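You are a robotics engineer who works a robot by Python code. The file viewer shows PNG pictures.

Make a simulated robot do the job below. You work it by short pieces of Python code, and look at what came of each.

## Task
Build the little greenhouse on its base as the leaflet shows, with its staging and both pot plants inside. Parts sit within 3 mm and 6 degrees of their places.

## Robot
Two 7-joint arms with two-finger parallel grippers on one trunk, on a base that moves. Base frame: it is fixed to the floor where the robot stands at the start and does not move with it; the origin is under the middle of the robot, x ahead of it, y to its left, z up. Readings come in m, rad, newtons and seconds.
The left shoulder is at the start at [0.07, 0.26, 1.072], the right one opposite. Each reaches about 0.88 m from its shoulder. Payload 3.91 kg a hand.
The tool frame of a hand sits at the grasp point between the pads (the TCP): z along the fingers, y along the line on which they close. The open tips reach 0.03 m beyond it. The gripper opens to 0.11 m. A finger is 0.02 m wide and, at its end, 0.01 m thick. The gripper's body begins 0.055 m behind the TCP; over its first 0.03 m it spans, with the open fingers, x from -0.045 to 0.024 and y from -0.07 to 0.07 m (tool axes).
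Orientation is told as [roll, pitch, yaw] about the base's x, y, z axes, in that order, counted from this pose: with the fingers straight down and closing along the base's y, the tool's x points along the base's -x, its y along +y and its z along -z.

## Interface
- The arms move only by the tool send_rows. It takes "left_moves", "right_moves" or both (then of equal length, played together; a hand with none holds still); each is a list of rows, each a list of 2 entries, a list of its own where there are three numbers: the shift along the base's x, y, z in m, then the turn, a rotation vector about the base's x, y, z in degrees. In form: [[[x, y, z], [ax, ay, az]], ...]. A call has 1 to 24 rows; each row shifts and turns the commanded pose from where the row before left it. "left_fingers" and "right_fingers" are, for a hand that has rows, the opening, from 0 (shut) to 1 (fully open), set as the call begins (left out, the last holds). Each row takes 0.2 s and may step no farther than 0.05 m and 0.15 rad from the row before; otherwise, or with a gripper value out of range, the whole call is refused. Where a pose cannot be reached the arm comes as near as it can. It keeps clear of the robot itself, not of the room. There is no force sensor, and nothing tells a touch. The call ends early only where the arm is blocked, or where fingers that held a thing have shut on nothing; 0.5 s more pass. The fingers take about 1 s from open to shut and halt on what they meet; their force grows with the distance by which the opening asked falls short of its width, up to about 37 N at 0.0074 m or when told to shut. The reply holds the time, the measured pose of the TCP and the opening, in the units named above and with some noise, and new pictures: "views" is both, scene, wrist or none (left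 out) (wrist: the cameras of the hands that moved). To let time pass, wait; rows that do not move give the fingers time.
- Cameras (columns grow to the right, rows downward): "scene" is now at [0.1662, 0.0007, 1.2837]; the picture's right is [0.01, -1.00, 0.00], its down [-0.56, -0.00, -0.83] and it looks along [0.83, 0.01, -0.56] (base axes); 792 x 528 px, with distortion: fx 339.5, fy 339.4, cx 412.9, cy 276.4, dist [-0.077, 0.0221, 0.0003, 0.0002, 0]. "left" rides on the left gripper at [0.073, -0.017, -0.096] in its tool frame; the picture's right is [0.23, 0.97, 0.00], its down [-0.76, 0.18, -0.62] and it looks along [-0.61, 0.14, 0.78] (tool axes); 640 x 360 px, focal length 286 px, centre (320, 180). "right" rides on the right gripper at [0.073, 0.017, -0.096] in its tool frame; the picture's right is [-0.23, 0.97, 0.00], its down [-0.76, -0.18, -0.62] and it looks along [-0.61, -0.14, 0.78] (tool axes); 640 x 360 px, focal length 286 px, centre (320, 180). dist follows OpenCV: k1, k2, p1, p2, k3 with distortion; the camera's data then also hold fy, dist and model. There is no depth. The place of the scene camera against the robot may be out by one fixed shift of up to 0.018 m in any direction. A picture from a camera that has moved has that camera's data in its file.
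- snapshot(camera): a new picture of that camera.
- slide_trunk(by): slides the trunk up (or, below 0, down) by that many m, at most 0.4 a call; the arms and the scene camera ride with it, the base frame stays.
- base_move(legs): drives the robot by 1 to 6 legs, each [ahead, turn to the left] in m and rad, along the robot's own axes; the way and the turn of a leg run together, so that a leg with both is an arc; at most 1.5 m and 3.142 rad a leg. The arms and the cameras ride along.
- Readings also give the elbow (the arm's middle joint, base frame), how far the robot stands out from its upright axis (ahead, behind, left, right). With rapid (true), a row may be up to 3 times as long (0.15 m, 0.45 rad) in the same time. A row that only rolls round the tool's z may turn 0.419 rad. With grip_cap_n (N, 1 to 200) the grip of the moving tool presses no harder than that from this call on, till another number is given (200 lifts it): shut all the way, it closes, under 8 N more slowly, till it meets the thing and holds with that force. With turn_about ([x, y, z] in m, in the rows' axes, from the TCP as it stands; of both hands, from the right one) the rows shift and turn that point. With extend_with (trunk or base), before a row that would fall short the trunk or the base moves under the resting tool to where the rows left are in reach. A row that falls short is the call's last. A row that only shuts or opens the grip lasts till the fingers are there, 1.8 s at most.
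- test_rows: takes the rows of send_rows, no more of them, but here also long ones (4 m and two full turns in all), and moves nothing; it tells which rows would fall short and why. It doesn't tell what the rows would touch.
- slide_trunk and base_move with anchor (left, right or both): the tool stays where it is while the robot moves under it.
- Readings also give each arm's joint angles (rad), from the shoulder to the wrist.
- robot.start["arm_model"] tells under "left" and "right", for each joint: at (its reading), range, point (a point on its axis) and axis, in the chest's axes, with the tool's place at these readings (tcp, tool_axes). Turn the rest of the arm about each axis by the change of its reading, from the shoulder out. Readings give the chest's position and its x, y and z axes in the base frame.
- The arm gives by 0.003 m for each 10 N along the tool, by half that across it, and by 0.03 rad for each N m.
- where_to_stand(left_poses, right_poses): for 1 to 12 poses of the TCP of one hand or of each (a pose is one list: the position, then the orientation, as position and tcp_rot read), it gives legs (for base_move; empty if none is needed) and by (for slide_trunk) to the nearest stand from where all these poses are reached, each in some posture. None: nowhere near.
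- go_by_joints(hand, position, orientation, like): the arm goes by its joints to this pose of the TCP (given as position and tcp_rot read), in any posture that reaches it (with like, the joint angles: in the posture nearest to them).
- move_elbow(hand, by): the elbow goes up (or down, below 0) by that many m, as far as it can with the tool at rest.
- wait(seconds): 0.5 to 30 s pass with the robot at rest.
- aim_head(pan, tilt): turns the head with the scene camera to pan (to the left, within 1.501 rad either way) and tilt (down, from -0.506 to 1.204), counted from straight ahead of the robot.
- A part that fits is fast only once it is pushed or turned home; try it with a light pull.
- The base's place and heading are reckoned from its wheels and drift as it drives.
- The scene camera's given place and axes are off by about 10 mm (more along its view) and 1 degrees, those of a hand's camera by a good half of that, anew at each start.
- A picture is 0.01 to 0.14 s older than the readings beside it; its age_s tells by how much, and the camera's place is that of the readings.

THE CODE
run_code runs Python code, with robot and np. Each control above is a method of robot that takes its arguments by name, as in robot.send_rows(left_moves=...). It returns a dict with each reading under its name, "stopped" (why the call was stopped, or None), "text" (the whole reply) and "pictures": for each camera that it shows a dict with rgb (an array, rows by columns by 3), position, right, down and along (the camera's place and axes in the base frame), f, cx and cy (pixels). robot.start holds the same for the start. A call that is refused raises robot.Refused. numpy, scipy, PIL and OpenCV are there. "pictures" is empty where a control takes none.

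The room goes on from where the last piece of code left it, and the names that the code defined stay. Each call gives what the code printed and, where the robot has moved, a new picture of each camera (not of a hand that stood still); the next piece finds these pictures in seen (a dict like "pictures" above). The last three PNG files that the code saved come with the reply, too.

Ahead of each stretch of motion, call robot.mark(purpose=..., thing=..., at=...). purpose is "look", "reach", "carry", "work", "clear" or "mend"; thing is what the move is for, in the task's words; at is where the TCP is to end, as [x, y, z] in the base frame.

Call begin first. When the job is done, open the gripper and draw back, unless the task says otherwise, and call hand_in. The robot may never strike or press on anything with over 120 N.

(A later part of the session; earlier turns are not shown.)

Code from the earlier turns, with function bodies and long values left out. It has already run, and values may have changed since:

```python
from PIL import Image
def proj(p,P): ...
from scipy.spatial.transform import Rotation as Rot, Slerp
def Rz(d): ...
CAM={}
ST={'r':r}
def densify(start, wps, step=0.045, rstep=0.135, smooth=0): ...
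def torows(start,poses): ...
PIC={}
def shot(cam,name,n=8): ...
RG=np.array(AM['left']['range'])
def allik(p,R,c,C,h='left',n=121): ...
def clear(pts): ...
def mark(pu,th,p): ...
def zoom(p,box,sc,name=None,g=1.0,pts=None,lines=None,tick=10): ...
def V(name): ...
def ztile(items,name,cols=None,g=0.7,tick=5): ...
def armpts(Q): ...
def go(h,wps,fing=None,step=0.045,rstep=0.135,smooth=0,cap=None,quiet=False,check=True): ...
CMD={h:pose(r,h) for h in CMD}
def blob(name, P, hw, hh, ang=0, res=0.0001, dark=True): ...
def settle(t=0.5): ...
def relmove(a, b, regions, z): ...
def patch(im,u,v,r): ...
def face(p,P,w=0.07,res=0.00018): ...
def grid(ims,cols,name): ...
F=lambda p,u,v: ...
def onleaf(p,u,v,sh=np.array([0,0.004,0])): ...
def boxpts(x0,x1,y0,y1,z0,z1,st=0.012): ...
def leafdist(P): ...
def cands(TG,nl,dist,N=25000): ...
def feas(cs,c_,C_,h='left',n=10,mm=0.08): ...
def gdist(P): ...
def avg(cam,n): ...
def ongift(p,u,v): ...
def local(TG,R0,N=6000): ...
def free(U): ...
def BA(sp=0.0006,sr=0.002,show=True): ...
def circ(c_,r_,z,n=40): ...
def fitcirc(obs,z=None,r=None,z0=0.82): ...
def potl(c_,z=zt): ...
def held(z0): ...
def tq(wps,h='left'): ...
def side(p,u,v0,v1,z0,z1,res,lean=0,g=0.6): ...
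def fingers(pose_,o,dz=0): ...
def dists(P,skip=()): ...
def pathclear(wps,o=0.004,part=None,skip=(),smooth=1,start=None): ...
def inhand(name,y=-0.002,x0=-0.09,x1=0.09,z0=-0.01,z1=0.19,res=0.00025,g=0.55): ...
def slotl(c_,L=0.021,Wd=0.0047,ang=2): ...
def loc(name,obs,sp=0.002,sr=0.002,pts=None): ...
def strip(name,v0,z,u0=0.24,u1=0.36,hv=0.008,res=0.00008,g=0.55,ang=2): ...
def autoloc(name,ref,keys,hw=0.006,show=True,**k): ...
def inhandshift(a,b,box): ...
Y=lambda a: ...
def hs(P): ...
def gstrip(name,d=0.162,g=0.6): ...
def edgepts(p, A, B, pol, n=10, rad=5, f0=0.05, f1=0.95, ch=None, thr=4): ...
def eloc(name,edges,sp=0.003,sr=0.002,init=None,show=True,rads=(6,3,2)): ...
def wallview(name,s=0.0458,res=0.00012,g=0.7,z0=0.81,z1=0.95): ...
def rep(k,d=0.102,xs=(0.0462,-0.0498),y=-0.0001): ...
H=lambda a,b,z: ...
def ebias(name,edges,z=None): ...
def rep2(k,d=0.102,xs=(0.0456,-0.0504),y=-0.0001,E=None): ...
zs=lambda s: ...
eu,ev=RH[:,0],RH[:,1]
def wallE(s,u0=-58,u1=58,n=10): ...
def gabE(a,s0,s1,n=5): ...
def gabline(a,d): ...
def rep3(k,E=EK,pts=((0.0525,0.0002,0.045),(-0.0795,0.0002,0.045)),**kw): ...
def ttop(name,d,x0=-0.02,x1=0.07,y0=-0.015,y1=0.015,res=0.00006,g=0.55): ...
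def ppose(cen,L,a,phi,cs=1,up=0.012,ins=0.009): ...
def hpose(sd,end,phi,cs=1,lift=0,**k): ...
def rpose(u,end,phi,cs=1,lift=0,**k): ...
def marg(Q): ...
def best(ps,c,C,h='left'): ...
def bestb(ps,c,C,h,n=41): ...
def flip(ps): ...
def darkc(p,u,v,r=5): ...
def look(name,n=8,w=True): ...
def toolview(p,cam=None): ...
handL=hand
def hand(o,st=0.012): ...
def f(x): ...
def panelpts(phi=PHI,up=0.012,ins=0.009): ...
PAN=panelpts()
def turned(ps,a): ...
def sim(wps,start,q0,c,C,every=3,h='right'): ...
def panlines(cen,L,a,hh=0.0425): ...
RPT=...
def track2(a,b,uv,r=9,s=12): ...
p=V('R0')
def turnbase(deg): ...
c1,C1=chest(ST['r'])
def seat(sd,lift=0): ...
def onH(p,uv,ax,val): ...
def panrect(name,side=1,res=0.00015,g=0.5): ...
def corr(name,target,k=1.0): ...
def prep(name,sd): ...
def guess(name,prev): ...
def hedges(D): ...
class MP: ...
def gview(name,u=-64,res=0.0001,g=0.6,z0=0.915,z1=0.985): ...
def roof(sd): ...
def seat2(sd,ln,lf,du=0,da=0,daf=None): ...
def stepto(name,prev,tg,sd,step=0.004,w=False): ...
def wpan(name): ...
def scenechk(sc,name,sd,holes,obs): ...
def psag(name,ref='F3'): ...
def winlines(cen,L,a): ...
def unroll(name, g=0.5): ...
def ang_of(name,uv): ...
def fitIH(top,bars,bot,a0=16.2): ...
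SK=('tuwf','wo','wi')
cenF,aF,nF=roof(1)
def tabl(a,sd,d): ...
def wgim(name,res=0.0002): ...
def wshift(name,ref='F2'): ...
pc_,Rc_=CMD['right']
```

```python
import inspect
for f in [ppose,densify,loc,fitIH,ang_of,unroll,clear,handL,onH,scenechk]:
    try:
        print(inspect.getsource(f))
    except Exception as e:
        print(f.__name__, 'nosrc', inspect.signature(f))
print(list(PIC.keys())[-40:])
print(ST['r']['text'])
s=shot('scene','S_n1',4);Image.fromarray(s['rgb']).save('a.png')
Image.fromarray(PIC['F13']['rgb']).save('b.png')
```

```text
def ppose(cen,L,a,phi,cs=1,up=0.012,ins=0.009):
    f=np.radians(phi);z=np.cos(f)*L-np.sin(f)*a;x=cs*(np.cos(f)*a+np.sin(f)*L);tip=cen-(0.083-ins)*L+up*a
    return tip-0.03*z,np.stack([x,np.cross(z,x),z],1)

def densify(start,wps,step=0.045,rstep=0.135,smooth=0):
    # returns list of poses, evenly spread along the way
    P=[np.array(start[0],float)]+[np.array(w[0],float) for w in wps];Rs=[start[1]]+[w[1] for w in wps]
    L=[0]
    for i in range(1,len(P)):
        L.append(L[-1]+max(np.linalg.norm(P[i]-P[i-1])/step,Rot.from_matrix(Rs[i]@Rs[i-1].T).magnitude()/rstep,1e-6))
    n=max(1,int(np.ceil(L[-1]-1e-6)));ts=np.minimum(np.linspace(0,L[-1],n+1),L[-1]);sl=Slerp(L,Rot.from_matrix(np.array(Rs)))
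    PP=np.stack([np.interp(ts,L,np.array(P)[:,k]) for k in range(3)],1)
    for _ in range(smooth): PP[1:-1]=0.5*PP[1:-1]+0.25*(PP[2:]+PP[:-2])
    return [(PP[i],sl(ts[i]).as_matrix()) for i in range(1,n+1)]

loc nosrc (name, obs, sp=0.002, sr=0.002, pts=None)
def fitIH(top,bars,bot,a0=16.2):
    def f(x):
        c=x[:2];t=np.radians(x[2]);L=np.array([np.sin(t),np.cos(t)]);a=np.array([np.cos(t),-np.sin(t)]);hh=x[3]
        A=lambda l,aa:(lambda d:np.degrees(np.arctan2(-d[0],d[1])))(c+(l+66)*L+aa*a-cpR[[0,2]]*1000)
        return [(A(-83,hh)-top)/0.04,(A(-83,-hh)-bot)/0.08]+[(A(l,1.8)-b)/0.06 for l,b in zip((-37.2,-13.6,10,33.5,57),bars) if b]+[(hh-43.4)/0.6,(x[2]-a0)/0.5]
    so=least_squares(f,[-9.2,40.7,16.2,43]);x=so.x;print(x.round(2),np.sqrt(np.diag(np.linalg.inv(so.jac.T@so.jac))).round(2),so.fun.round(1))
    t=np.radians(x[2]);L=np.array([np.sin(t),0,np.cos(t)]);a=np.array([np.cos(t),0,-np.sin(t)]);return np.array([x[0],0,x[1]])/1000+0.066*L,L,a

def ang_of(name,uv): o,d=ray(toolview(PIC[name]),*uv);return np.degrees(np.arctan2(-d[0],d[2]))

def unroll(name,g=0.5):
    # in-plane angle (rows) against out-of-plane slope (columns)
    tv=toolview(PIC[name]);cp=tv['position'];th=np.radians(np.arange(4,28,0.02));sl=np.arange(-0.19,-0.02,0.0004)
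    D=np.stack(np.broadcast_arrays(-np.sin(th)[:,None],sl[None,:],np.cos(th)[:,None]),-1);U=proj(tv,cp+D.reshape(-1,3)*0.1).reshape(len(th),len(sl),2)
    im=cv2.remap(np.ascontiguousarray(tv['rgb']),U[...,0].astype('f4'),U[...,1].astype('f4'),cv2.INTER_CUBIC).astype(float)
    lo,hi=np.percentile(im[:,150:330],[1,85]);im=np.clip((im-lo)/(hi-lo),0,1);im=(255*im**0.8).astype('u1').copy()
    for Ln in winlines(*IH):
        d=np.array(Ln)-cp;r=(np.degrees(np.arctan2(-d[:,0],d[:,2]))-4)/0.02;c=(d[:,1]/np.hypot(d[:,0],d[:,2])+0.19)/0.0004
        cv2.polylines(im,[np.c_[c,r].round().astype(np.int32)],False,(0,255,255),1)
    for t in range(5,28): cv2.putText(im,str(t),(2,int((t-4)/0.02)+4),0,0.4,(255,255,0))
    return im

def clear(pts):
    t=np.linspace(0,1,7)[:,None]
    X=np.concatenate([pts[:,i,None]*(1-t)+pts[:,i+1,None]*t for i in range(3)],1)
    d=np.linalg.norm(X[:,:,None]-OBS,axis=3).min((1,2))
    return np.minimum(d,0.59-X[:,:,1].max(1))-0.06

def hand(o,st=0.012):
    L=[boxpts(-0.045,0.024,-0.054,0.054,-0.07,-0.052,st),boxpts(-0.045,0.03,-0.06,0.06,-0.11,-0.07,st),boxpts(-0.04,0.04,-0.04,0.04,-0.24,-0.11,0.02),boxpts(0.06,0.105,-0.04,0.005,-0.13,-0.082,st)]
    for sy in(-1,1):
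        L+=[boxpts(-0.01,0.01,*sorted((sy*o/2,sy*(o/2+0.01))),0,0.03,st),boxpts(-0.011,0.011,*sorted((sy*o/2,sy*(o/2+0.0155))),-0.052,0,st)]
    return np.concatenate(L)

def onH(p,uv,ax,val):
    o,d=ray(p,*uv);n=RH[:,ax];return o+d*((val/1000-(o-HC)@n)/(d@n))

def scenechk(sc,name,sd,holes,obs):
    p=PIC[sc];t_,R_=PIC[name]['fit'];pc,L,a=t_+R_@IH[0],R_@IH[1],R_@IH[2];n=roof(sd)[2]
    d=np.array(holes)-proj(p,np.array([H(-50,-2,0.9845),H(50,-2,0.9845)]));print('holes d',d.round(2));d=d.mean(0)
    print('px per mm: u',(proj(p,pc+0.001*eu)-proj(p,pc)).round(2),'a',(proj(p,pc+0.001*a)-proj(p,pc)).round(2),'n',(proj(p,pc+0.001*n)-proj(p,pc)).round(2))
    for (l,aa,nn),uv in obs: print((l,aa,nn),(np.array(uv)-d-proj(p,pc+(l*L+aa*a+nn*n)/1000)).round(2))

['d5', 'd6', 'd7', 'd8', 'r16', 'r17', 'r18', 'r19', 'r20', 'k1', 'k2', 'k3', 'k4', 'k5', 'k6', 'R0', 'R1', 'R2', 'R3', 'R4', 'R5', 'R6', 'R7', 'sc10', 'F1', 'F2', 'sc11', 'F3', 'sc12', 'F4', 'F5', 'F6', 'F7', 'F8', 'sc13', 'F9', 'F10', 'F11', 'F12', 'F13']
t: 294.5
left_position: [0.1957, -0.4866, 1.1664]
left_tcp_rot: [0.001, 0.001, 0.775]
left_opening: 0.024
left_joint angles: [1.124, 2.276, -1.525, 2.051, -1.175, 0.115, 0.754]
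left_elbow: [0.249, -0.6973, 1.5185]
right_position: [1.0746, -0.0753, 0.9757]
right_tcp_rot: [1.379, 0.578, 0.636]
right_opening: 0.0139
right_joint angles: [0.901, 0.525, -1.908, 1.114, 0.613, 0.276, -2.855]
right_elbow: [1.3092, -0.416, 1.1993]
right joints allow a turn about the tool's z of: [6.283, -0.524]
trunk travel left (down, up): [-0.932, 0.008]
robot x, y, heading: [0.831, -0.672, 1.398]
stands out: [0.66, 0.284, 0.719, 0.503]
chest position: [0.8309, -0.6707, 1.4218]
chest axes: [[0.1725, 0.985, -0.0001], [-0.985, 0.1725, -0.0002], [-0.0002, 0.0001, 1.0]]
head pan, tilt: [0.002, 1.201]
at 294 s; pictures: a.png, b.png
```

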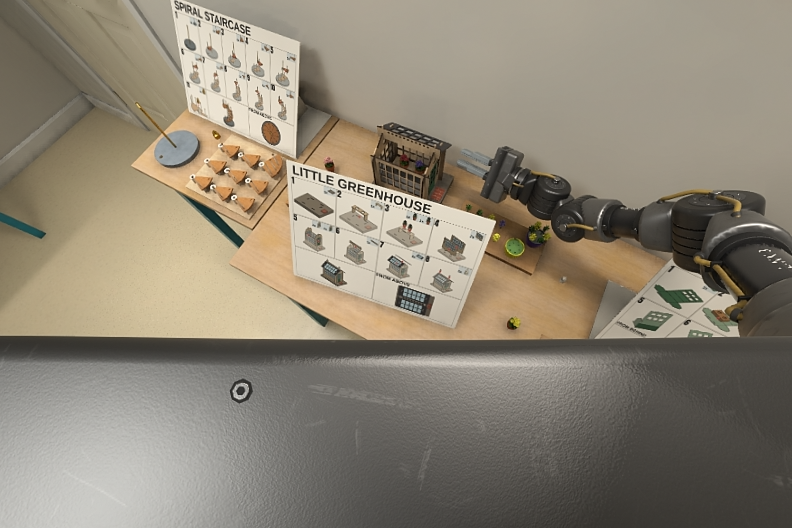

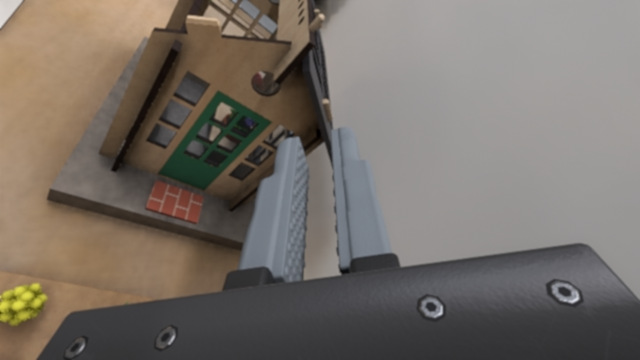

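```python
ims=[PIC[k]['rgb'] for k in ['R0','R1','R2','R4','R5','R6']]
Image.fromarray(np.vstack([np.hstack(ims[i:i+2]) for i in(0,2,4)])).save('a.png')
s=shot('scene','S_n1',16)
zoom(s,(280,150,510,335),5,'b.png')
for k in ['R0','R1','R2','R3','R4','R5','R6','R7']: print(k,PIC[k]['cmd'][0],PIC[k]['cmd'][1][:,2],PIC[k]['r']['right_joint angles'], (PIC[k]['fit'][0]-PIC[k]['cmd'][0]) if 'fit' in PIC[k] else None)
print(RG)
```

```text
R0 [ 1.17  -0.22   1.205] [ 0.  0. -1.] [2.114, 0.92, -2.164, 2.204, -1.265, 0.171, -2.487] None
R1 [ 0.8233 -0.0568  0.8797] [ 0.      0.9659 -0.2588] [0.246, 0.473, -1.948, 1.642, 0.915, -0.054, -2.73] [-0.0025 -0.0022  0.0048]
R2 [ 0.8251 -0.0263  0.8686] [ 0.      0.9659 -0.2588] [0.267, 0.408, -1.913, 1.55, 0.869, -0.061, -2.672] [ 0.     -0.0009  0.0025]
R3 [ 0.8233 -0.0075  0.8643] [-0.      0.9659 -0.2588] [0.278, 0.37, -1.897, 1.51, 0.846, -0.072, -2.655] [ 0.0011 -0.0004  0.0029]
R4 [ 0.8224 -0.0075  0.8643] [ 0.      0.9659 -0.2588] [0.276, 0.37, -1.897, 1.51, 0.848, -0.072, -2.656] [ 0.0011 -0.0008  0.0029]
R5 [ 0.8224 -0.0075  0.8893] [ 0.      0.9659 -0.2588] [0.288, 0.401, -1.902, 1.614, 0.857, -0.112, -2.712] None
R6 [1.1372 0.023  1.19  ] [-0.131   0.9611 -0.2432] [1.279, 0.956, -1.799, 1.995, 0.117, -0.028, -2.272] None
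R7 [0.4879 0.3503 1.19  ] [-0.9692  0.0381 -0.2432] [1.278, 0.956, -1.798, 1.995, 0.117, -0.031, -2.274] None
[[-1.1519  2.9671]
 [-0.4014  2.5656]
 [-2.5656  2.5656]
 [ 0.0349  2.5133]
 [-1.4661  1.4661]
 [-2.0071  2.0071]
 [-3.002   3.002 ]]
at 294 s; pictures: a.png, b.png
```

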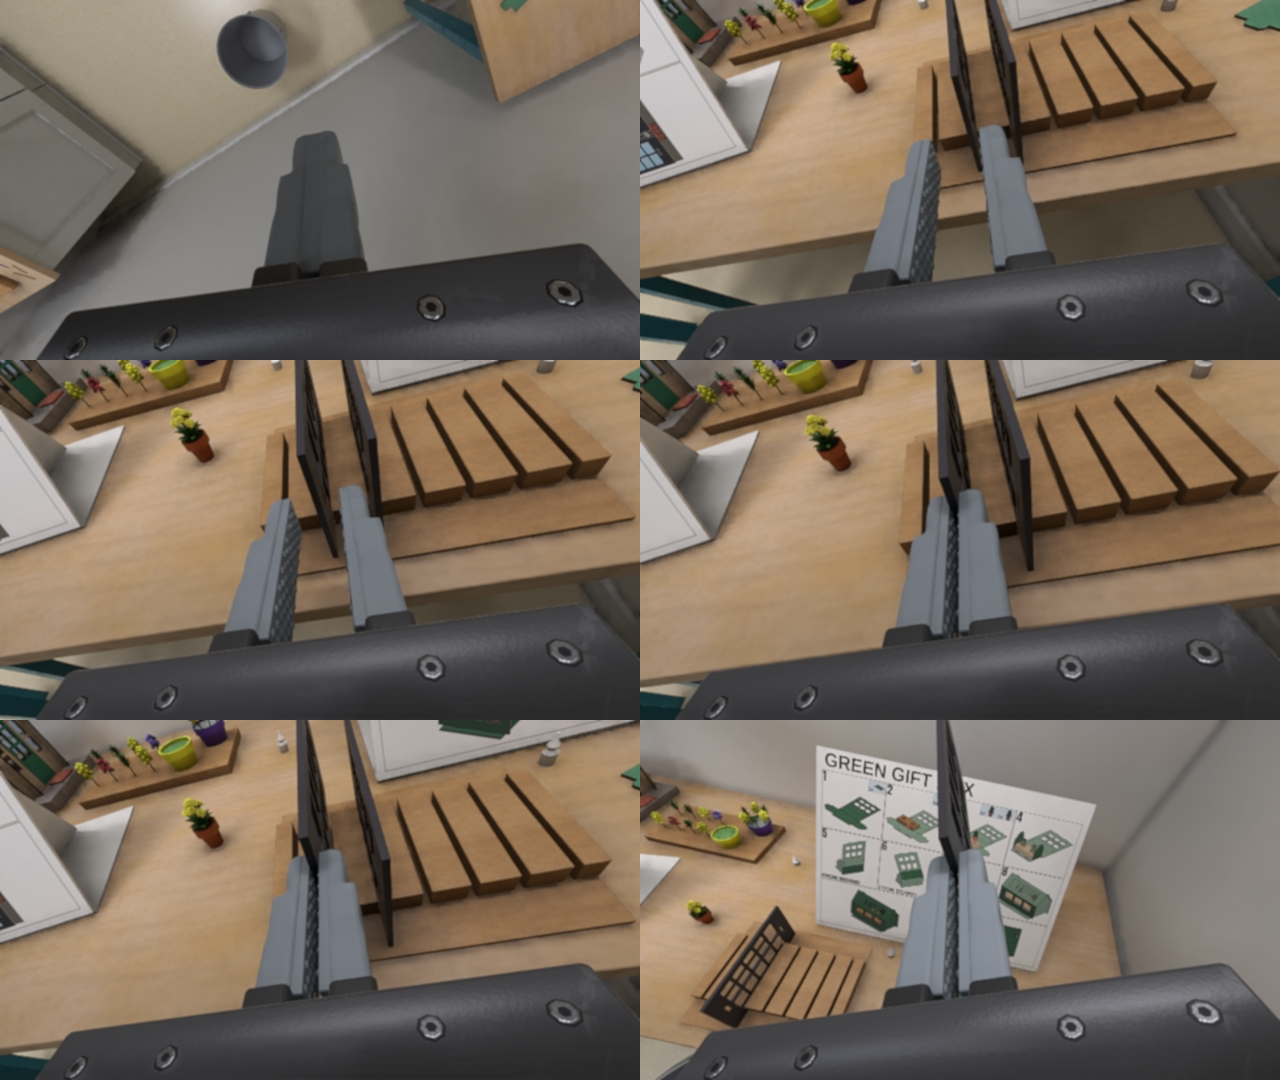

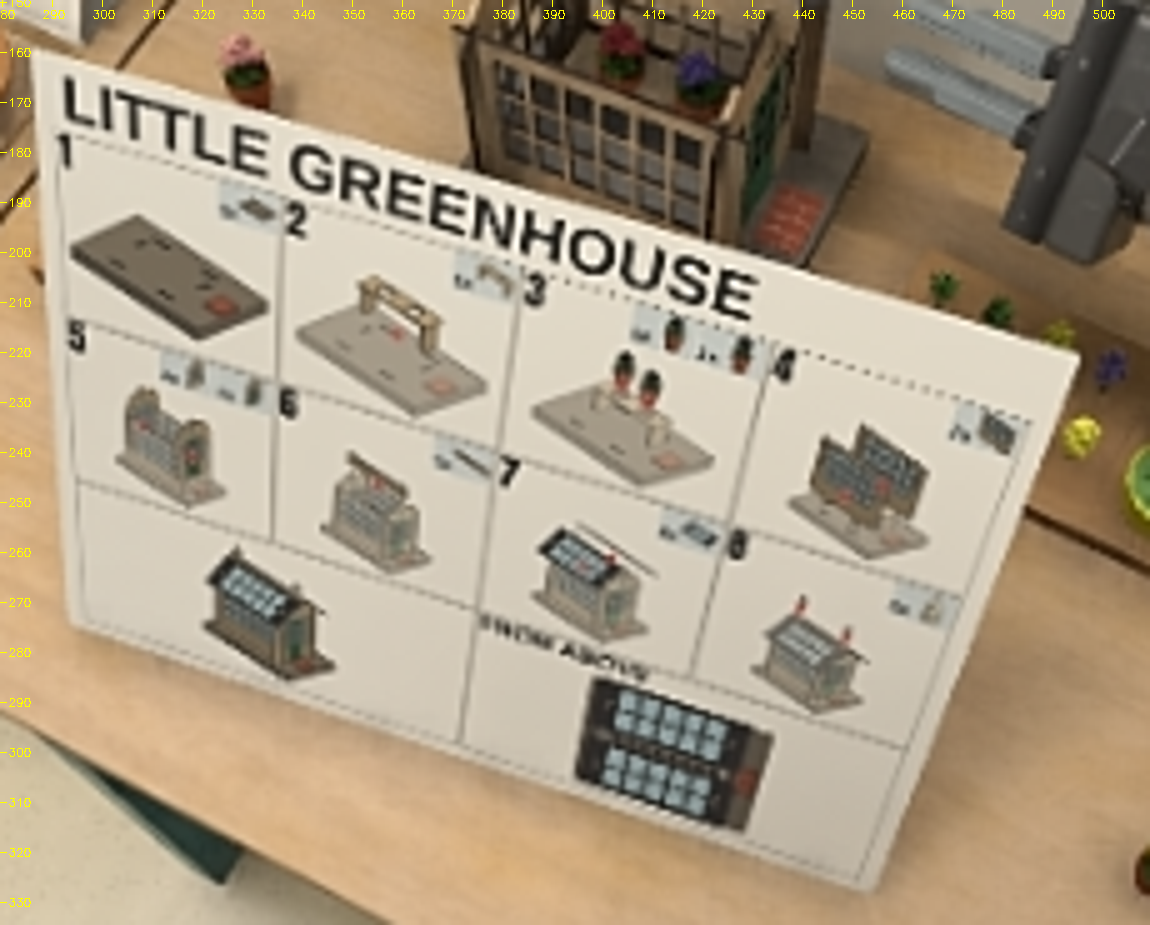

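```python
gp,RR=rpose(0.8543,-1,15);pre=gp-0.05*RR[:,2];print(gp,pre);print(RR)
p0,R0_=CMD['right']
sl=Slerp([0,1],Rot.from_matrix([R0_,RR]));print(np.degrees(Rot.from_matrix(RR@R0_.T).magnitude()))
def Rhp(head,pitch,roll=0):
    # fingers point toward heading (deg), pitch below the horizontal, camera on top
    z=np.array([np.cos(np.radians(head))*np.cos(np.radians(pitch)),np.sin(np.radians(head))*np.cos(np.radians(pitch)),-np.sin(np.radians(pitch))])
    y=np.array([np.sin(np.radians(head)),-np.cos(np.radians(head)),0]);x=np.cross(y,z)
    return np.stack([x,y,z],1)@Rz(roll)
print(Rhp(90,15))
wA=[((0.53,0.38,1.02),Rhp(162,20,35)),((0.68,0.30,1.02),Rhp(135,38,10)),((0.80,0.12,0.99),Rhp(105,45)),((0.85,-0.04,0.94),Rhp(92,30)),(pre+[0,-0.005,0.003],RR)]
q0=ST['r']['right_joint angles']
qe=sim(wA,CMD['right'],q0,c1,C1,every=2)
print(tq(wA,'right'))
pathclear(wA,0.022)
Q,P=allik(gp,RR,c1,C1,'right');print(len(Q));print(Q[::max(1,len(Q)//12)].round(2))
Q,P=allik(pre,RR,c1,C1,'right');print(len(Q));print(Q[::max(1,len(Q)//12)].round(2))
```

```text
[ 0.8543 -0.0085  0.8668] [ 0.8543 -0.0568  0.8797]
[[ 0.      1.      0.    ]
 [ 0.2588 -0.      0.9659]
 [ 0.9659  0.     -0.2588]]
104.66772124801975
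[[ 0.      1.      0.    ]
 [ 0.2588 -0.      0.9659]
 [ 0.9659  0.     -0.2588]]
worst 0.05635 27
[ 0.93  0.54 -1.99  1.17  0.69  0.2  -2.71] elb [0.84 0.3  1.21] wr [0.63 0.38 1.01] clr [0.077]
[ 0.92  0.61 -1.95  1.3   0.64  0.12 -2.52] elb [0.86 0.3  1.21] wr [0.65 0.37 1.02] clr [0.068]
[ 0.9   0.67 -1.9   1.42  0.59  0.06 -2.33] elb [0.89 0.3  1.22] wr [0.66 0.35 1.03] clr [0.064]
[ 0.89  0.73 -1.85  1.52  0.53 -0.01 -2.11] elb [0.91 0.3  1.23] wr [0.67 0.34 1.05] clr [0.061]
[ 0.88  0.79 -1.81  1.62  0.47 -0.07 -1.89] elb [0.93 0.3  1.23] wr [0.68 0.33 1.06] clr [0.061]
[ 0.87  0.84 -1.77  1.7   0.4  -0.12 -1.64] elb [0.95 0.29 1.24] wr [0.69 0.33 1.08] clr [0.065]
[ 0.86  0.95 -1.77  1.88  0.36 -0.28 -1.57] elb [0.98 0.28 1.26] wr [0.72 0.3  1.1 ] clr [0.072]
[ 0.78  1.08 -1.82  2.13  0.47 -0.62 -1.82] elb [1.03 0.26 1.27] wr [0.76 0.23 1.12] clr [0.105]
[ 0.51  1.08 -1.81  2.33  0.97 -0.84 -2.37] elb [1.05 0.22 1.24] wr [0.79 0.16 1.14] clr [0.168]
[-0.35  0.84 -1.05  2.45  1.19 -0.79 -3.  ] elb [1.08 0.04 1.16] wr [0.81 0.08 1.13] clr [0.24]
[-0.92  0.38 -0.44  2.46  0.81 -0.63 -3.  ] elb [ 1.05 -0.19  1.18] wr [ 0.83 -0.    1.12] clr [0.301]
[-1.01  0.42 -0.74  2.26  1.11 -0.14 -3.  ] elb [ 1.07 -0.2   1.22] wr [ 0.85 -0.1   1.08] clr [0.359]
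[-1.05  0.3  -0.81  1.92  1.26  0.2  -2.77] elb [ 1.04 -0.24  1.22] wr [ 0.85 -0.2   1.03] clr [0.417]
[-0.98 -0.02 -0.47  1.37  1.18  0.7  -2.44] elb [ 0.93 -0.29  1.19] wr [ 0.85 -0.25  0.93] clr [0.446]
[-0.98 -0.02 -0.47  1.37  1.18  0.7  -2.44] elb [ 0.93 -0.29  1.19] wr [ 0.85 -0.25  0.93] clr [0.446]
: row 4, 5 (row 4: the arm would meet the robot's body; short b
  clear roof2 30.1 at [ 0.849 -0.039  0.926]
  clear hridge 35.0 at [0.445 0.417 0.977]
  clear vase 36.6 at [0.445 0.417 0.977]
  clear stems 38.2 at [0.445 0.417 0.977]
55
[[-1.   -0.31  0.22  1.54  0.15  0.79 -2.99]
 [-1.   -0.28  0.15  1.54  0.24  0.78 -2.94]
 [-1.   -0.25  0.09  1.53  0.34  0.78 -2.89]
 [-1.   -0.21  0.02  1.52  0.44  0.77 -2.84]
 [-1.   -0.18 -0.04  1.51  0.54  0.75 -2.79]
 [-0.99 -0.14 -0.11  1.5   0.64  0.74 -2.74]
 [-0.98 -0.11 -0.17  1.49  0.73  0.72 -2.69]
 [-0.97 -0.07 -0.24  1.48  0.83  0.69 -2.64]
 [-0.95 -0.03 -0.31  1.46  0.93  0.66 -2.59]
 [-0.93  0.   -0.38  1.44  1.03  0.63 -2.54]
 [-0.91  0.04 -0.46  1.42  1.12  0.59 -2.5 ]
 [-0.88  0.08 -0.55  1.39  1.22  0.54 -2.45]
 [-0.85  0.11 -0.64  1.37  1.32  0.49 -2.41]
 [-0.81  0.15 -0.73  1.34  1.42  0.43 -2.37]]
56
[[-1.07 -0.35  0.21  1.51  0.12  0.9  -3.  ]
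 [-1.08 -0.32  0.15  1.51  0.22  0.89 -2.95]
 [-1.08 -0.29  0.09  1.5   0.32  0.89 -2.9 ]
 [-1.08 -0.26  0.03  1.49  0.42  0.88 -2.84]
 [-1.07 -0.23 -0.03  1.49  0.51  0.87 -2.79]
 [-1.07 -0.2  -0.09  1.47  0.61  0.85 -2.74]
 [-1.06 -0.17 -0.15  1.46  0.71  0.84 -2.69]
 [-1.04 -0.14 -0.21  1.45  0.81  0.82 -2.64]
 [-1.03 -0.11 -0.27  1.43  0.9   0.79 -2.58]
 [-1.01 -0.08 -0.34  1.41  1.    0.76 -2.53]
 [-0.99 -0.04 -0.41  1.39  1.1   0.73 -2.48]
 [-0.97 -0.01 -0.49  1.36  1.2   0.68 -2.43]
 [-0.94  0.02 -0.57  1.33  1.29  0.63 -2.39]
 [-0.91  0.05 -0.65  1.3   1.39  0.58 -2.34]]
at 294 s; pictures: scene
```

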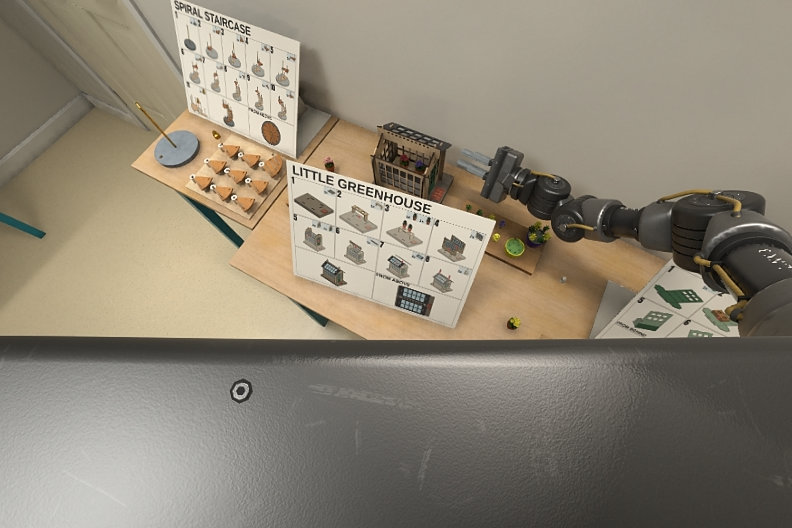

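```python
wA=[((0.52,0.38,1.00),Rhp(160,14,35)),((0.66,0.28,0.98),Rhp(135,18,5)),((0.78,0.12,0.95),Rhp(110,15)),((0.845,-0.03,0.93),Rhp(94,15)),(pre+[0,-0.005,0.003],RR)]
qe=sim(wA,CMD['right'],q0,c1,C1,every=2)
print(robot.test_rows(right_moves=torows(CMD['right'],densify(CMD['right'],wA+[(gp,RR)],smooth=1)))['text'])
pathclear(wA,0.022)
```

```text
worst 0.0 26
[ 0.92  0.53 -1.98  1.15  0.7   0.21 -2.7 ] elb [0.84 0.3  1.21] wr [0.63 0.38 1.01] clr [0.076]
[ 0.89  0.58 -1.93  1.25  0.67  0.17 -2.51] elb [0.86 0.3  1.2 ] wr [0.64 0.37 1.01] clr [0.066]
[ 0.85  0.64 -1.87  1.34  0.64  0.12 -2.32] elb [0.88 0.29 1.2 ] wr [0.66 0.35 1.01] clr [0.059]
[ 0.82  0.68 -1.81  1.43  0.6   0.07 -2.12] elb [0.9  0.29 1.2 ] wr [0.67 0.34 1.02] clr [0.055]
[ 0.79  0.73 -1.76  1.51  0.56  0.02 -1.9 ] elb [0.92 0.28 1.21] wr [0.68 0.33 1.03] clr [0.053]
[ 0.77  0.78 -1.72  1.59  0.52 -0.03 -1.68] elb [0.93 0.28 1.21] wr [0.69 0.32 1.04] clr [0.051]
[ 0.7   0.85 -1.71  1.74  0.57 -0.16 -1.69] elb [0.97 0.26 1.21] wr [0.71 0.29 1.05] clr [0.059]
[ 0.53  0.91 -1.75  1.92  0.87 -0.33 -2.12] elb [1.   0.23 1.2 ] wr [0.76 0.21 1.05] clr [0.108]
[ 0.2   0.89 -1.64  2.02  1.18 -0.32 -2.57] elb [1.03 0.16 1.16] wr [0.79 0.13 1.03] clr [0.167]
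[-0.32  0.76 -1.21  2.04  1.21 -0.11 -2.8 ] elb [1.06 0.03 1.14] wr [0.82 0.04 1.02] clr [0.237]
[-0.69  0.55 -0.92  1.96  1.18  0.14 -2.85] elb [ 1.06 -0.1   1.15] wr [ 0.84 -0.05  1.  ] clr [0.299]
[-0.9   0.35 -0.78  1.83  1.19  0.37 -2.77] elb [ 1.04 -0.2   1.18] wr [ 0.85 -0.14  0.99] clr [0.367]
[-1.01  0.11 -0.6   1.59  1.19  0.58 -2.58] elb [ 0.98 -0.27  1.2 ] wr [ 0.86 -0.22  0.96] clr [0.428]
[-0.98 -0.03 -0.46  1.37  1.17  0.71 -2.45] elb [ 0.93 -0.29  1.19] wr [ 0.85 -0.25  0.93] clr [0.446]
Traceback (most recent call last):
  File "code191", line 3, in <module>
    print(robot.test_rows(right_moves=torows(CMD['right'],densify(CMD['right'],wA+[(gp,RR)],smooth=1)))['text'])
          ~~~~~~~~~~~~~~~^^^^^^^^^^^^^^^^^^^^^^^^^^^^^^^^^^^^^^^^^^^^^^^^^^^^^^^^^^^^^^^^^^^^^^^^^^^^^^
Refused: the rows must be a list of 1 to 24 entries
at 294 s; pictures: none, as the robot has not moved
```

```python
print(robot.test_rows(right_moves=torows(CMD['right'],[(np.array(p,float),R) for p,R in wA+[(gp,RR),(gp+[0,0,0.06],RR)]]))['text'])
pathclear(wA,0.022)
for phi in(15,12,10):
    t_,R_=hpose(-1,1,phi);W=t_+hand(0.004)@R_.T;print(phi,t_,'max v',W[:,1].max(),'min z',W[:,2].min(),'cam',t_+R_@CAM['right'][0])
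print(hpose(-1,1,15))
print(PAN.shape,PAN.min(0),PAN.max(0))
```

```text
every row is in reach
  clear roof2 15.3 at [ 0.843 -0.028  0.917]
  clear hridge 34.7 at [0.445 0.417 0.976]
  clear vase 35.4 at [0.445 0.417 0.976]
  clear stems 37.3 at [0.445 0.417 0.976]
15 [0.4016 0.3811 0.9651] max v 0.517989498096571 min z 0.9014008960274151 cam [0.4652 0.4698 1.0047]
12 [0.402  0.3798 0.9642] max v 0.512626783406664 min z 0.8981655146595082 cam [0.4705 0.4658 1.0017]
10 [0.4023 0.379  0.9636] max v 0.5088740384868888 min z 0.8960283354940932 cam [0.4739 0.463  0.9997]
(array([0.4016, 0.3811, 0.9651]), array([[-0.2863, -0.02  , -0.9579],
       [ 0.7817,  0.5732, -0.2456],
       [ 0.554 , -0.8192, -0.1485]]))
(270, 3) [-0.055  -0.002   0.0134] [0.0701 0.002  0.1958]
at 294 s; pictures: scene
```

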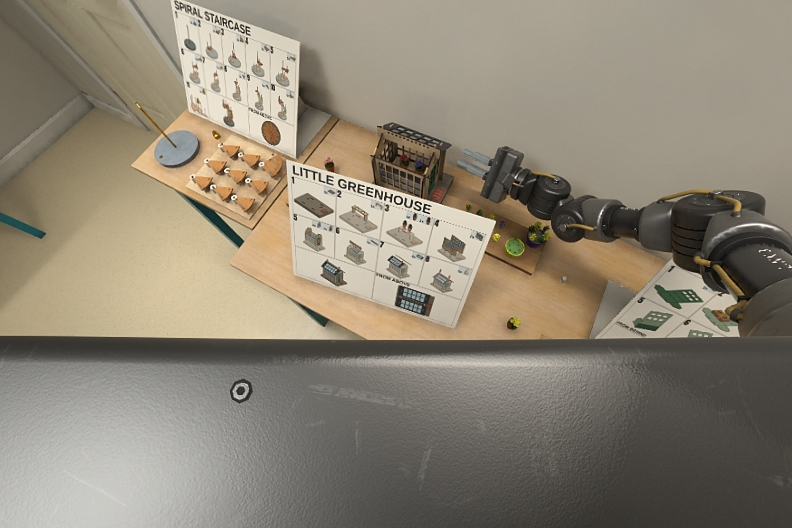

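```python
PHI2=13
gp,RR=rpose(0.8543,-1,PHI2,up=0.010);pre=gp-0.05*RR[:,2];print(gp,pre)
wA=[((0.52,0.38,1.005),Rhp(160,14,35)),((0.66,0.28,0.985),Rhp(135,18,5)),((0.775,0.12,0.955),Rhp(110,15)),((0.835,-0.04,0.935),Rhp(94,14)),(pre+[-0.002,-0.006,0.002],RR)]
print(tq(wA+[(gp,RR),(gp+[0,0,0.06],RR)],'right'));pathclear(wA,0.022)
mark('reach','second roof panel',gp)
go('right',wA,fing=0.022,smooth=1)
p=look('N1');Image.fromarray(p['rgb']).resize((1280,720),Image.BICUBIC).save('a.png')
```

```text
[ 0.8543 -0.0087  0.8637] [ 0.8543 -0.0574  0.875 ]
: row 5 (row 5: the arm would meet the robot's body; short by 0
  clear roof2 20.8 at [ 0.834 -0.031  0.922]
  clear hridge 34.6 at [0.445 0.417 0.976]
  clear vase 35.6 at [0.445 0.417 0.976]
  clear stems 37.5 at [0.445 0.417 0.976]
right hand would fall short: row 5 (row 5: the arm would meet the robot's body; short by 0.015 m and 0.017 rad; another posture of the arm reaches the last pose; with extend_with the robot looks for a place from which the rows are in reach)
Traceback (most recent call last):
  File "code193", line 6, in <module>
    go('right',wA,fing=0.022,smooth=1)
    ~~^^^^^^^^^^^^^^^^^^^^^^^^^^^^^^^^
  File "code36", line 11, in go
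    assert test(h,poses if len(poses)<=24 else wps,False),'not in reach'
           ~~~~^^^^^^^^^^^^^^^^^^^^^^^^^^^^^^^^^^^^^^^^^^
AssertionError: not in reach
at 294 s; pictures: scene
```

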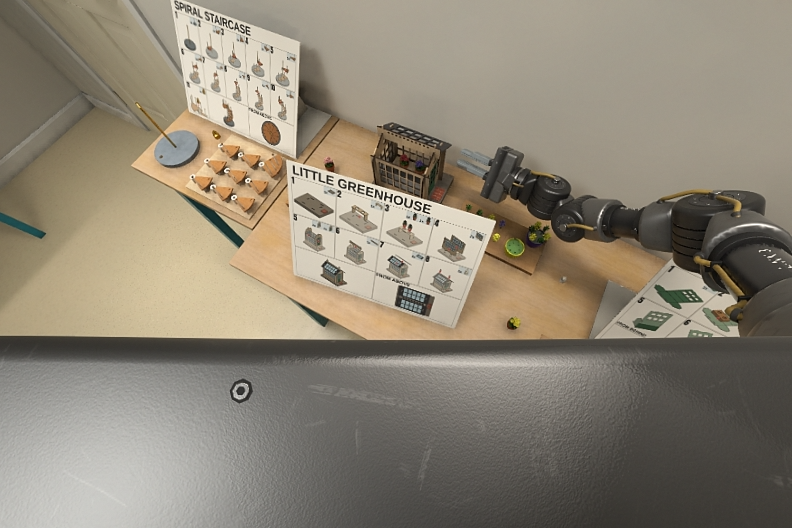

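```python
for phi,up in((13,0.010),(14,0.010),(15,0.008),(15,0.012)):
  for back,dz in((0.05,0.002),(0.04,0.005),(0.035,0.01)):
    gp,RR=rpose(0.8543,-1,phi,up=up);pre=gp-back*RR[:,2]
    wA=[((0.52,0.38,1.005),Rhp(160,14,35)),((0.66,0.28,0.985),Rhp(135,18,5)),((0.785,0.12,0.955),Rhp(110,15)),((0.845,-0.04,0.935),Rhp(94,14)),(pre+[0,0,dz],RR)]
    print(phi,up,back,dz,tq(wA+[(gp+[-0.005,-0.005,-0.003],RR),(gp+[0,0,0.06],RR)],'right'),'|',tq(wA+[(gp,RR),(gp+[0,0,0.06],RR)],'right'))
```

```text
13 0.01 0.05 0.002 ok | ok
13 0.01 0.04 0.005 ok | ok
13 0.01 0.035 0.01 ok | ok
14 0.01 0.05 0.002 ok | ok
14 0.01 0.04 0.005 ok | ok
14 0.01 0.035 0.01 ok | ok
15 0.008 0.05 0.002 ok | ok
15 0.008 0.04 0.005 ok | ok
15 0.008 0.035 0.01 ok | ok
15 0.012 0.05 0.002 ok | ok
15 0.012 0.04 0.005 ok | ok
15 0.012 0.035 0.01 ok | ok
at 294 s; pictures: scene
```

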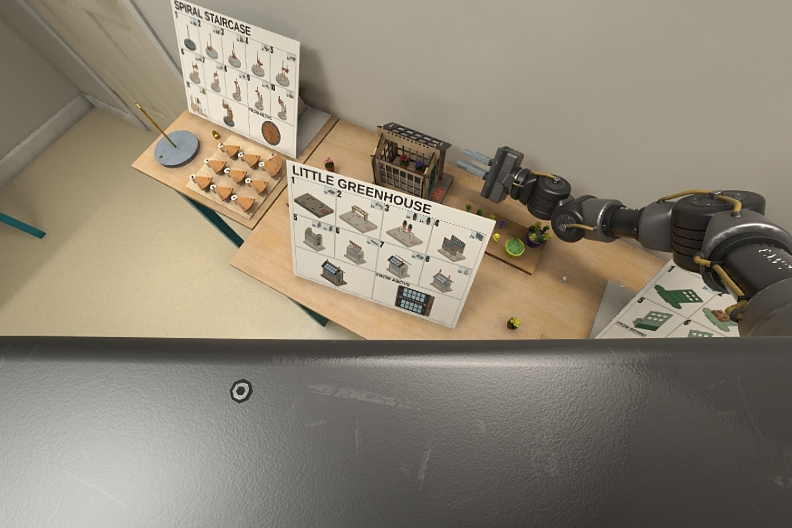

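```python
gp,RR=rpose(0.8543,-1,PHI2,up=0.010);pre=gp-0.045*RR[:,2]
wA=[((0.52,0.38,1.005),Rhp(160,14,35)),((0.665,0.28,0.985),Rhp(135,18,5)),((0.79,0.12,0.958),Rhp(110,15)),((0.85,-0.04,0.938),Rhp(94,14)),(pre+[0,0,0.003],RR)]
ps=densify(CMD['right'],wA,0.049,0.148,1);print(len(ps))
r_=tq(wA+[(gp,RR),(gp+[0,0,0.06],RR)],'right');print(r_);pathclear(wA,0.022)
assert r_=='ok'
mark('reach','second roof panel',gp)
go('right',wA,fing=0.022,smooth=1,step=0.049,rstep=0.148)
p=look('N1');Image.fromarray(p['rgb']).resize((1280,720),Image.BICUBIC).save('a.png')
```

```text
24
ok
  clear roof2 20.8 at [ 0.847 -0.032  0.92 ]
  clear hridge 34.7 at [0.445 0.417 0.976]
  clear vase 35.6 at [0.445 0.417 0.976]
  clear stems 37.5 at [0.445 0.417 0.976]
right cmd [ 0.8543 -0.0526  0.8769] err mm [-2.   3.1  5.2] deg [0.41 0.16 0.61] open 0.0221 q [-0.937, -0.007, -0.494, 1.335, 1.236, 0.707, -2.405] elb [ 0.93 -0.28  1.18] chest z 1.4226
at 300 s; pictures: scene, right, a.png
```

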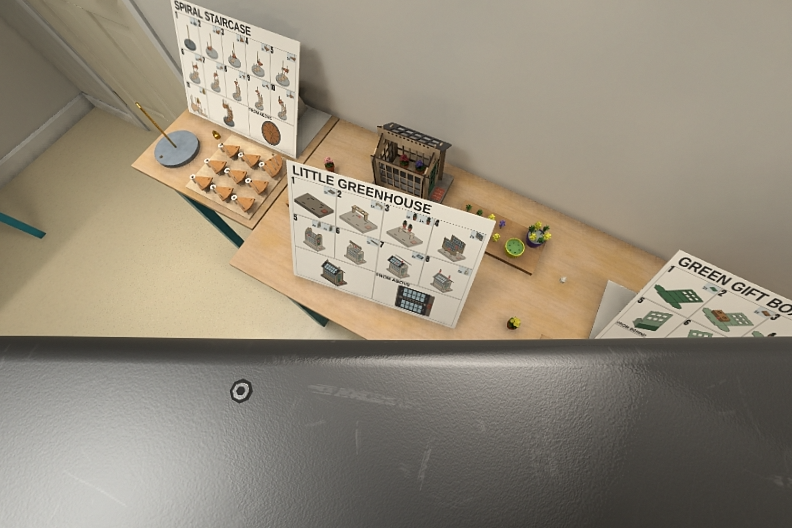

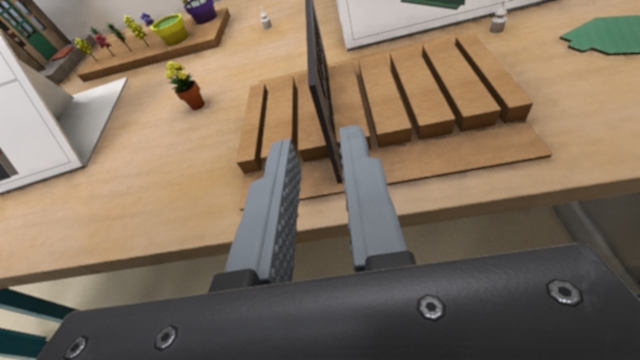

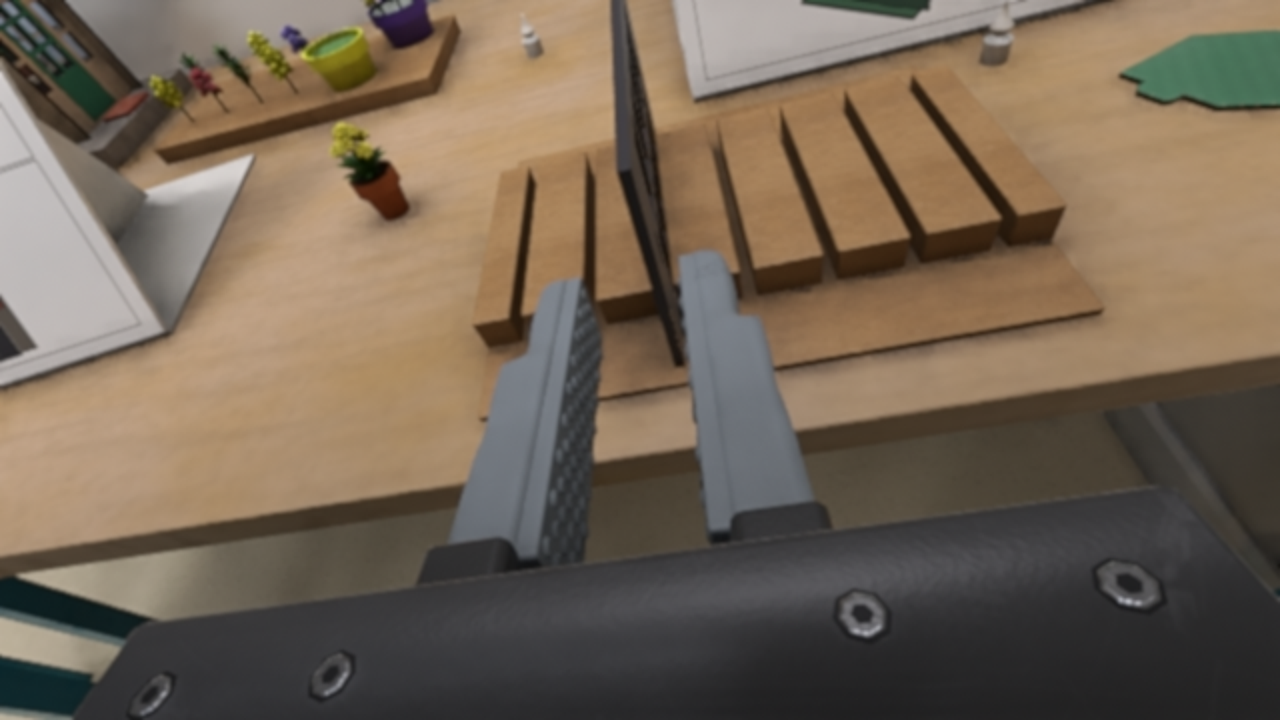

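```python
RPT['b2']=np.array([0.8523,0.0115,0.8045])
zoom(V('N1'),(225,40,425,200),6,'a.png',0.7,pts=np.array(list(RPT.values())))
zoom(V('R2'),(250,20,470,220),5,'b.png',0.7,pts=np.array(list(RPT.values())))
for k,v in RPT.items(): print(k,proj(V('N1'),v).round(1))
```

```text
t1 [[250.7  89.6]]
t2 [[307.6  76.1]]
b1 [[293.9 185.4]]
k1 [[257.6 154. ]]
k2 [[367.4 131.7]]
k3 [[374.5 130.2]]
k4 [[246.8  83. ]]
k5 [[387.   49.1]]
k6 [[232.2 159.2]]
b2 [[334.1 178. ]]
at 300 s; pictures: a.png, b.png
```

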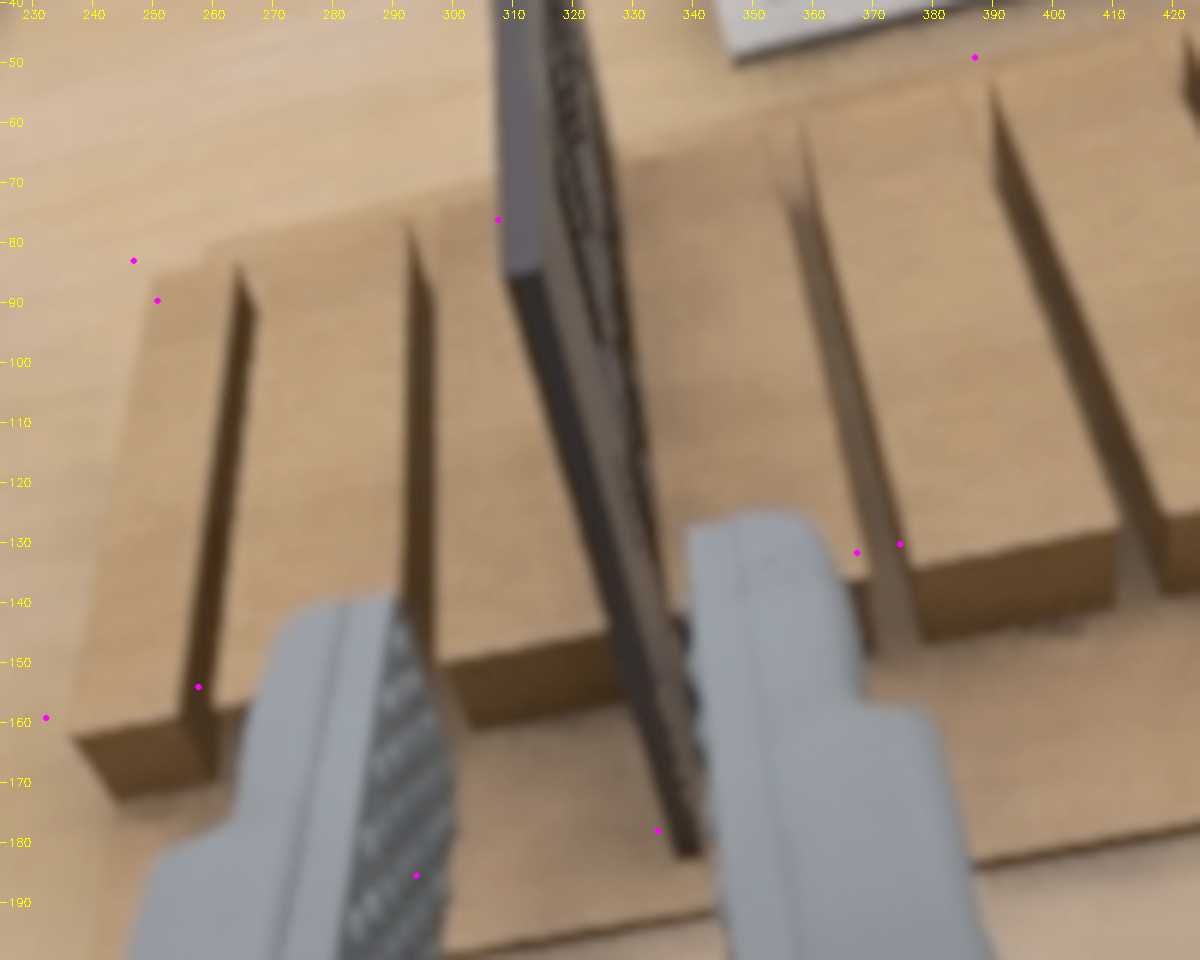

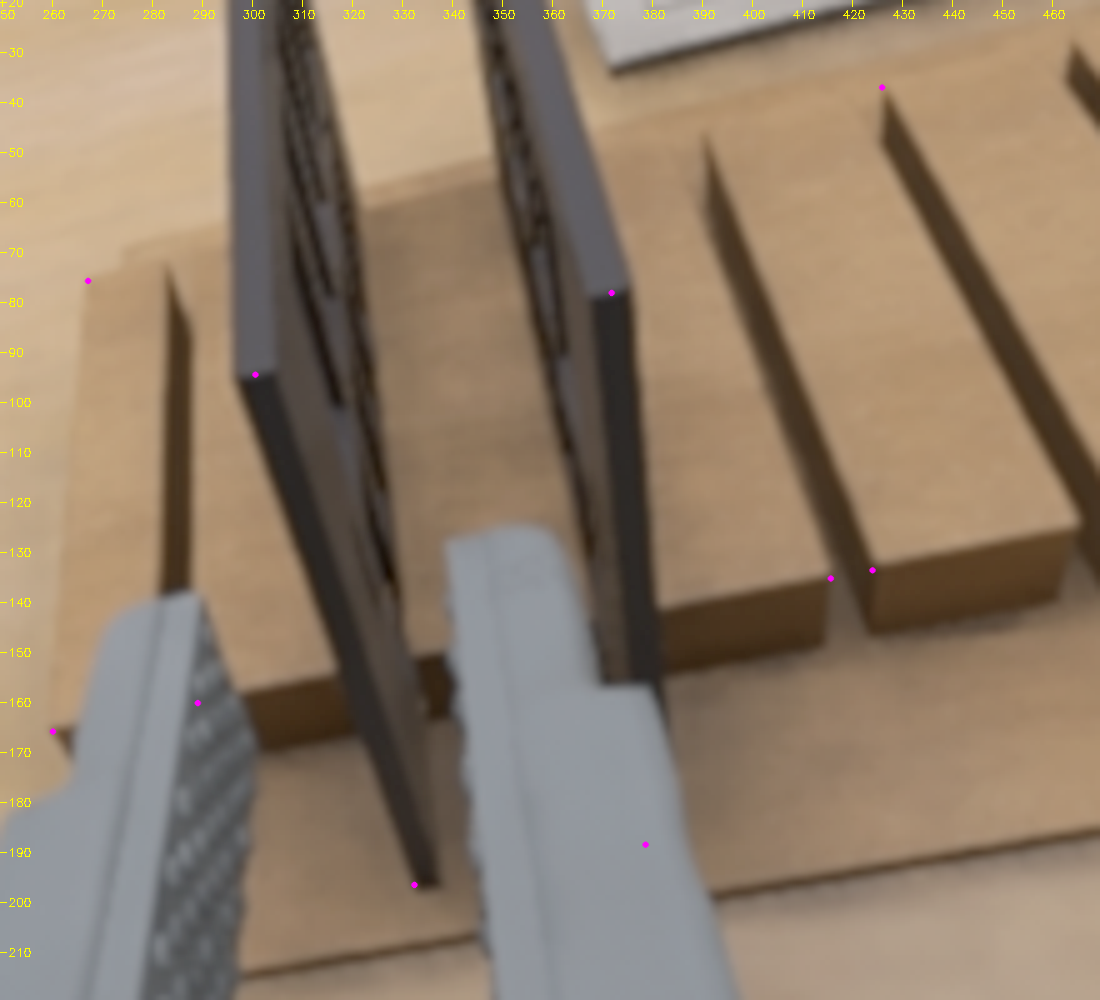

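```python
loc('N1',{'t2':(311.8,84.8),'b2':(337,182.6),'k1':(260.3,157.7),'k2':(369.6,135.7),'k3':(376.8,134.2),'k4':(250,85.6),'k5':(390,52.5),'k6':(236,162.3)},sp=0.005,sr=0.008,pts=RPT)
print(PIC['N1']['fit'][0]-PIC['N1']['cmd'][0])
def rfitshow(n):
    (tf,Rf),(tc,Rc)=PIC[n]['fit'],PIC[n]['cmd'];print(n,'fit',tf,'d',((tf-tc)*1000).round(1),np.degrees(Rot.from_matrix(Rf@Rc.T).as_rotvec()).round(2),'reading',((PIC[n]['tool'][0]-tc)*1000).round(1),np.degrees(Rot.from_matrix(PIC[n]['tool'][1]@Rc.T).as_rotvec()).round(2))
for n in('R1','R2','R3','R4','N1'): rfitshow(n)
```

```text
N1 off mm [-0.61  1.52  4.61] deg [-0.42  0.06  0.4 ] res [-0.2 -0.4 -0.3 -0.5  0.7 -0.1  0.2  0.5  0.2  0.6 -0.1 -0.2 -0.4 -0.2
 -0.1  0.3]
[-0.0006  0.0015  0.0046]
R1 fit [ 0.8208 -0.0589  0.8845] d [-2.5 -2.2  4.8] [-0.86  0.26  0.04] reading [-4.  -0.7  3.5] [-0.29  0.06  0.05]
R2 fit [ 0.8251 -0.0272  0.8711] d [ 0.  -0.9  2.5] [-0.98  0.12  0.12] reading [-2.1  0.3  1.2] [-0.29  0.06  0.05]
R3 fit [ 0.8244 -0.0079  0.8672] d [ 1.1 -0.4  2.9] [-1.16  0.19  0.09] reading [1.2 0.4 2.2] [-0.29  0.06  0.05]
R4 fit [ 0.8235 -0.0083  0.8672] d [ 1.1 -0.8  2.9] [-1.2   0.17  0.13] reading [-0.4 -0.3  2.1] [-0.29  0.03  0.05]
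N1 fit [ 0.8537 -0.0511  0.8815] d [-0.6  1.5  4.6] [-0.42  0.06  0.4 ] reading [-2.4  3.   5.1] [0.29 0.12 0.73]
at 300 s; pictures: none, as the robot has not moved
```

```python
tg=(gp-np.array([-0.0005,0.0010,0.0042]),Rz(-0.3)@RR)
go('right',[tg],step=0.015)
p=look('N2');guess('N2','N1');zoom(V('N2'),(215,40,435,240),5,'a.png',0.7,pts=np.array(list(RPT.values())))
```

```text
right cmd [ 0.8548 -0.0097  0.8595] err mm [-0.6  2.2  2.2] deg [0.41 0.1  0.58] open 0.0221 q [-0.864, 0.03, -0.475, 1.33, 1.192, 0.628, -2.424] elb [ 0.94 -0.25  1.16] chest z 1.4213
at 303 s; pictures: scene, right, a.png
```

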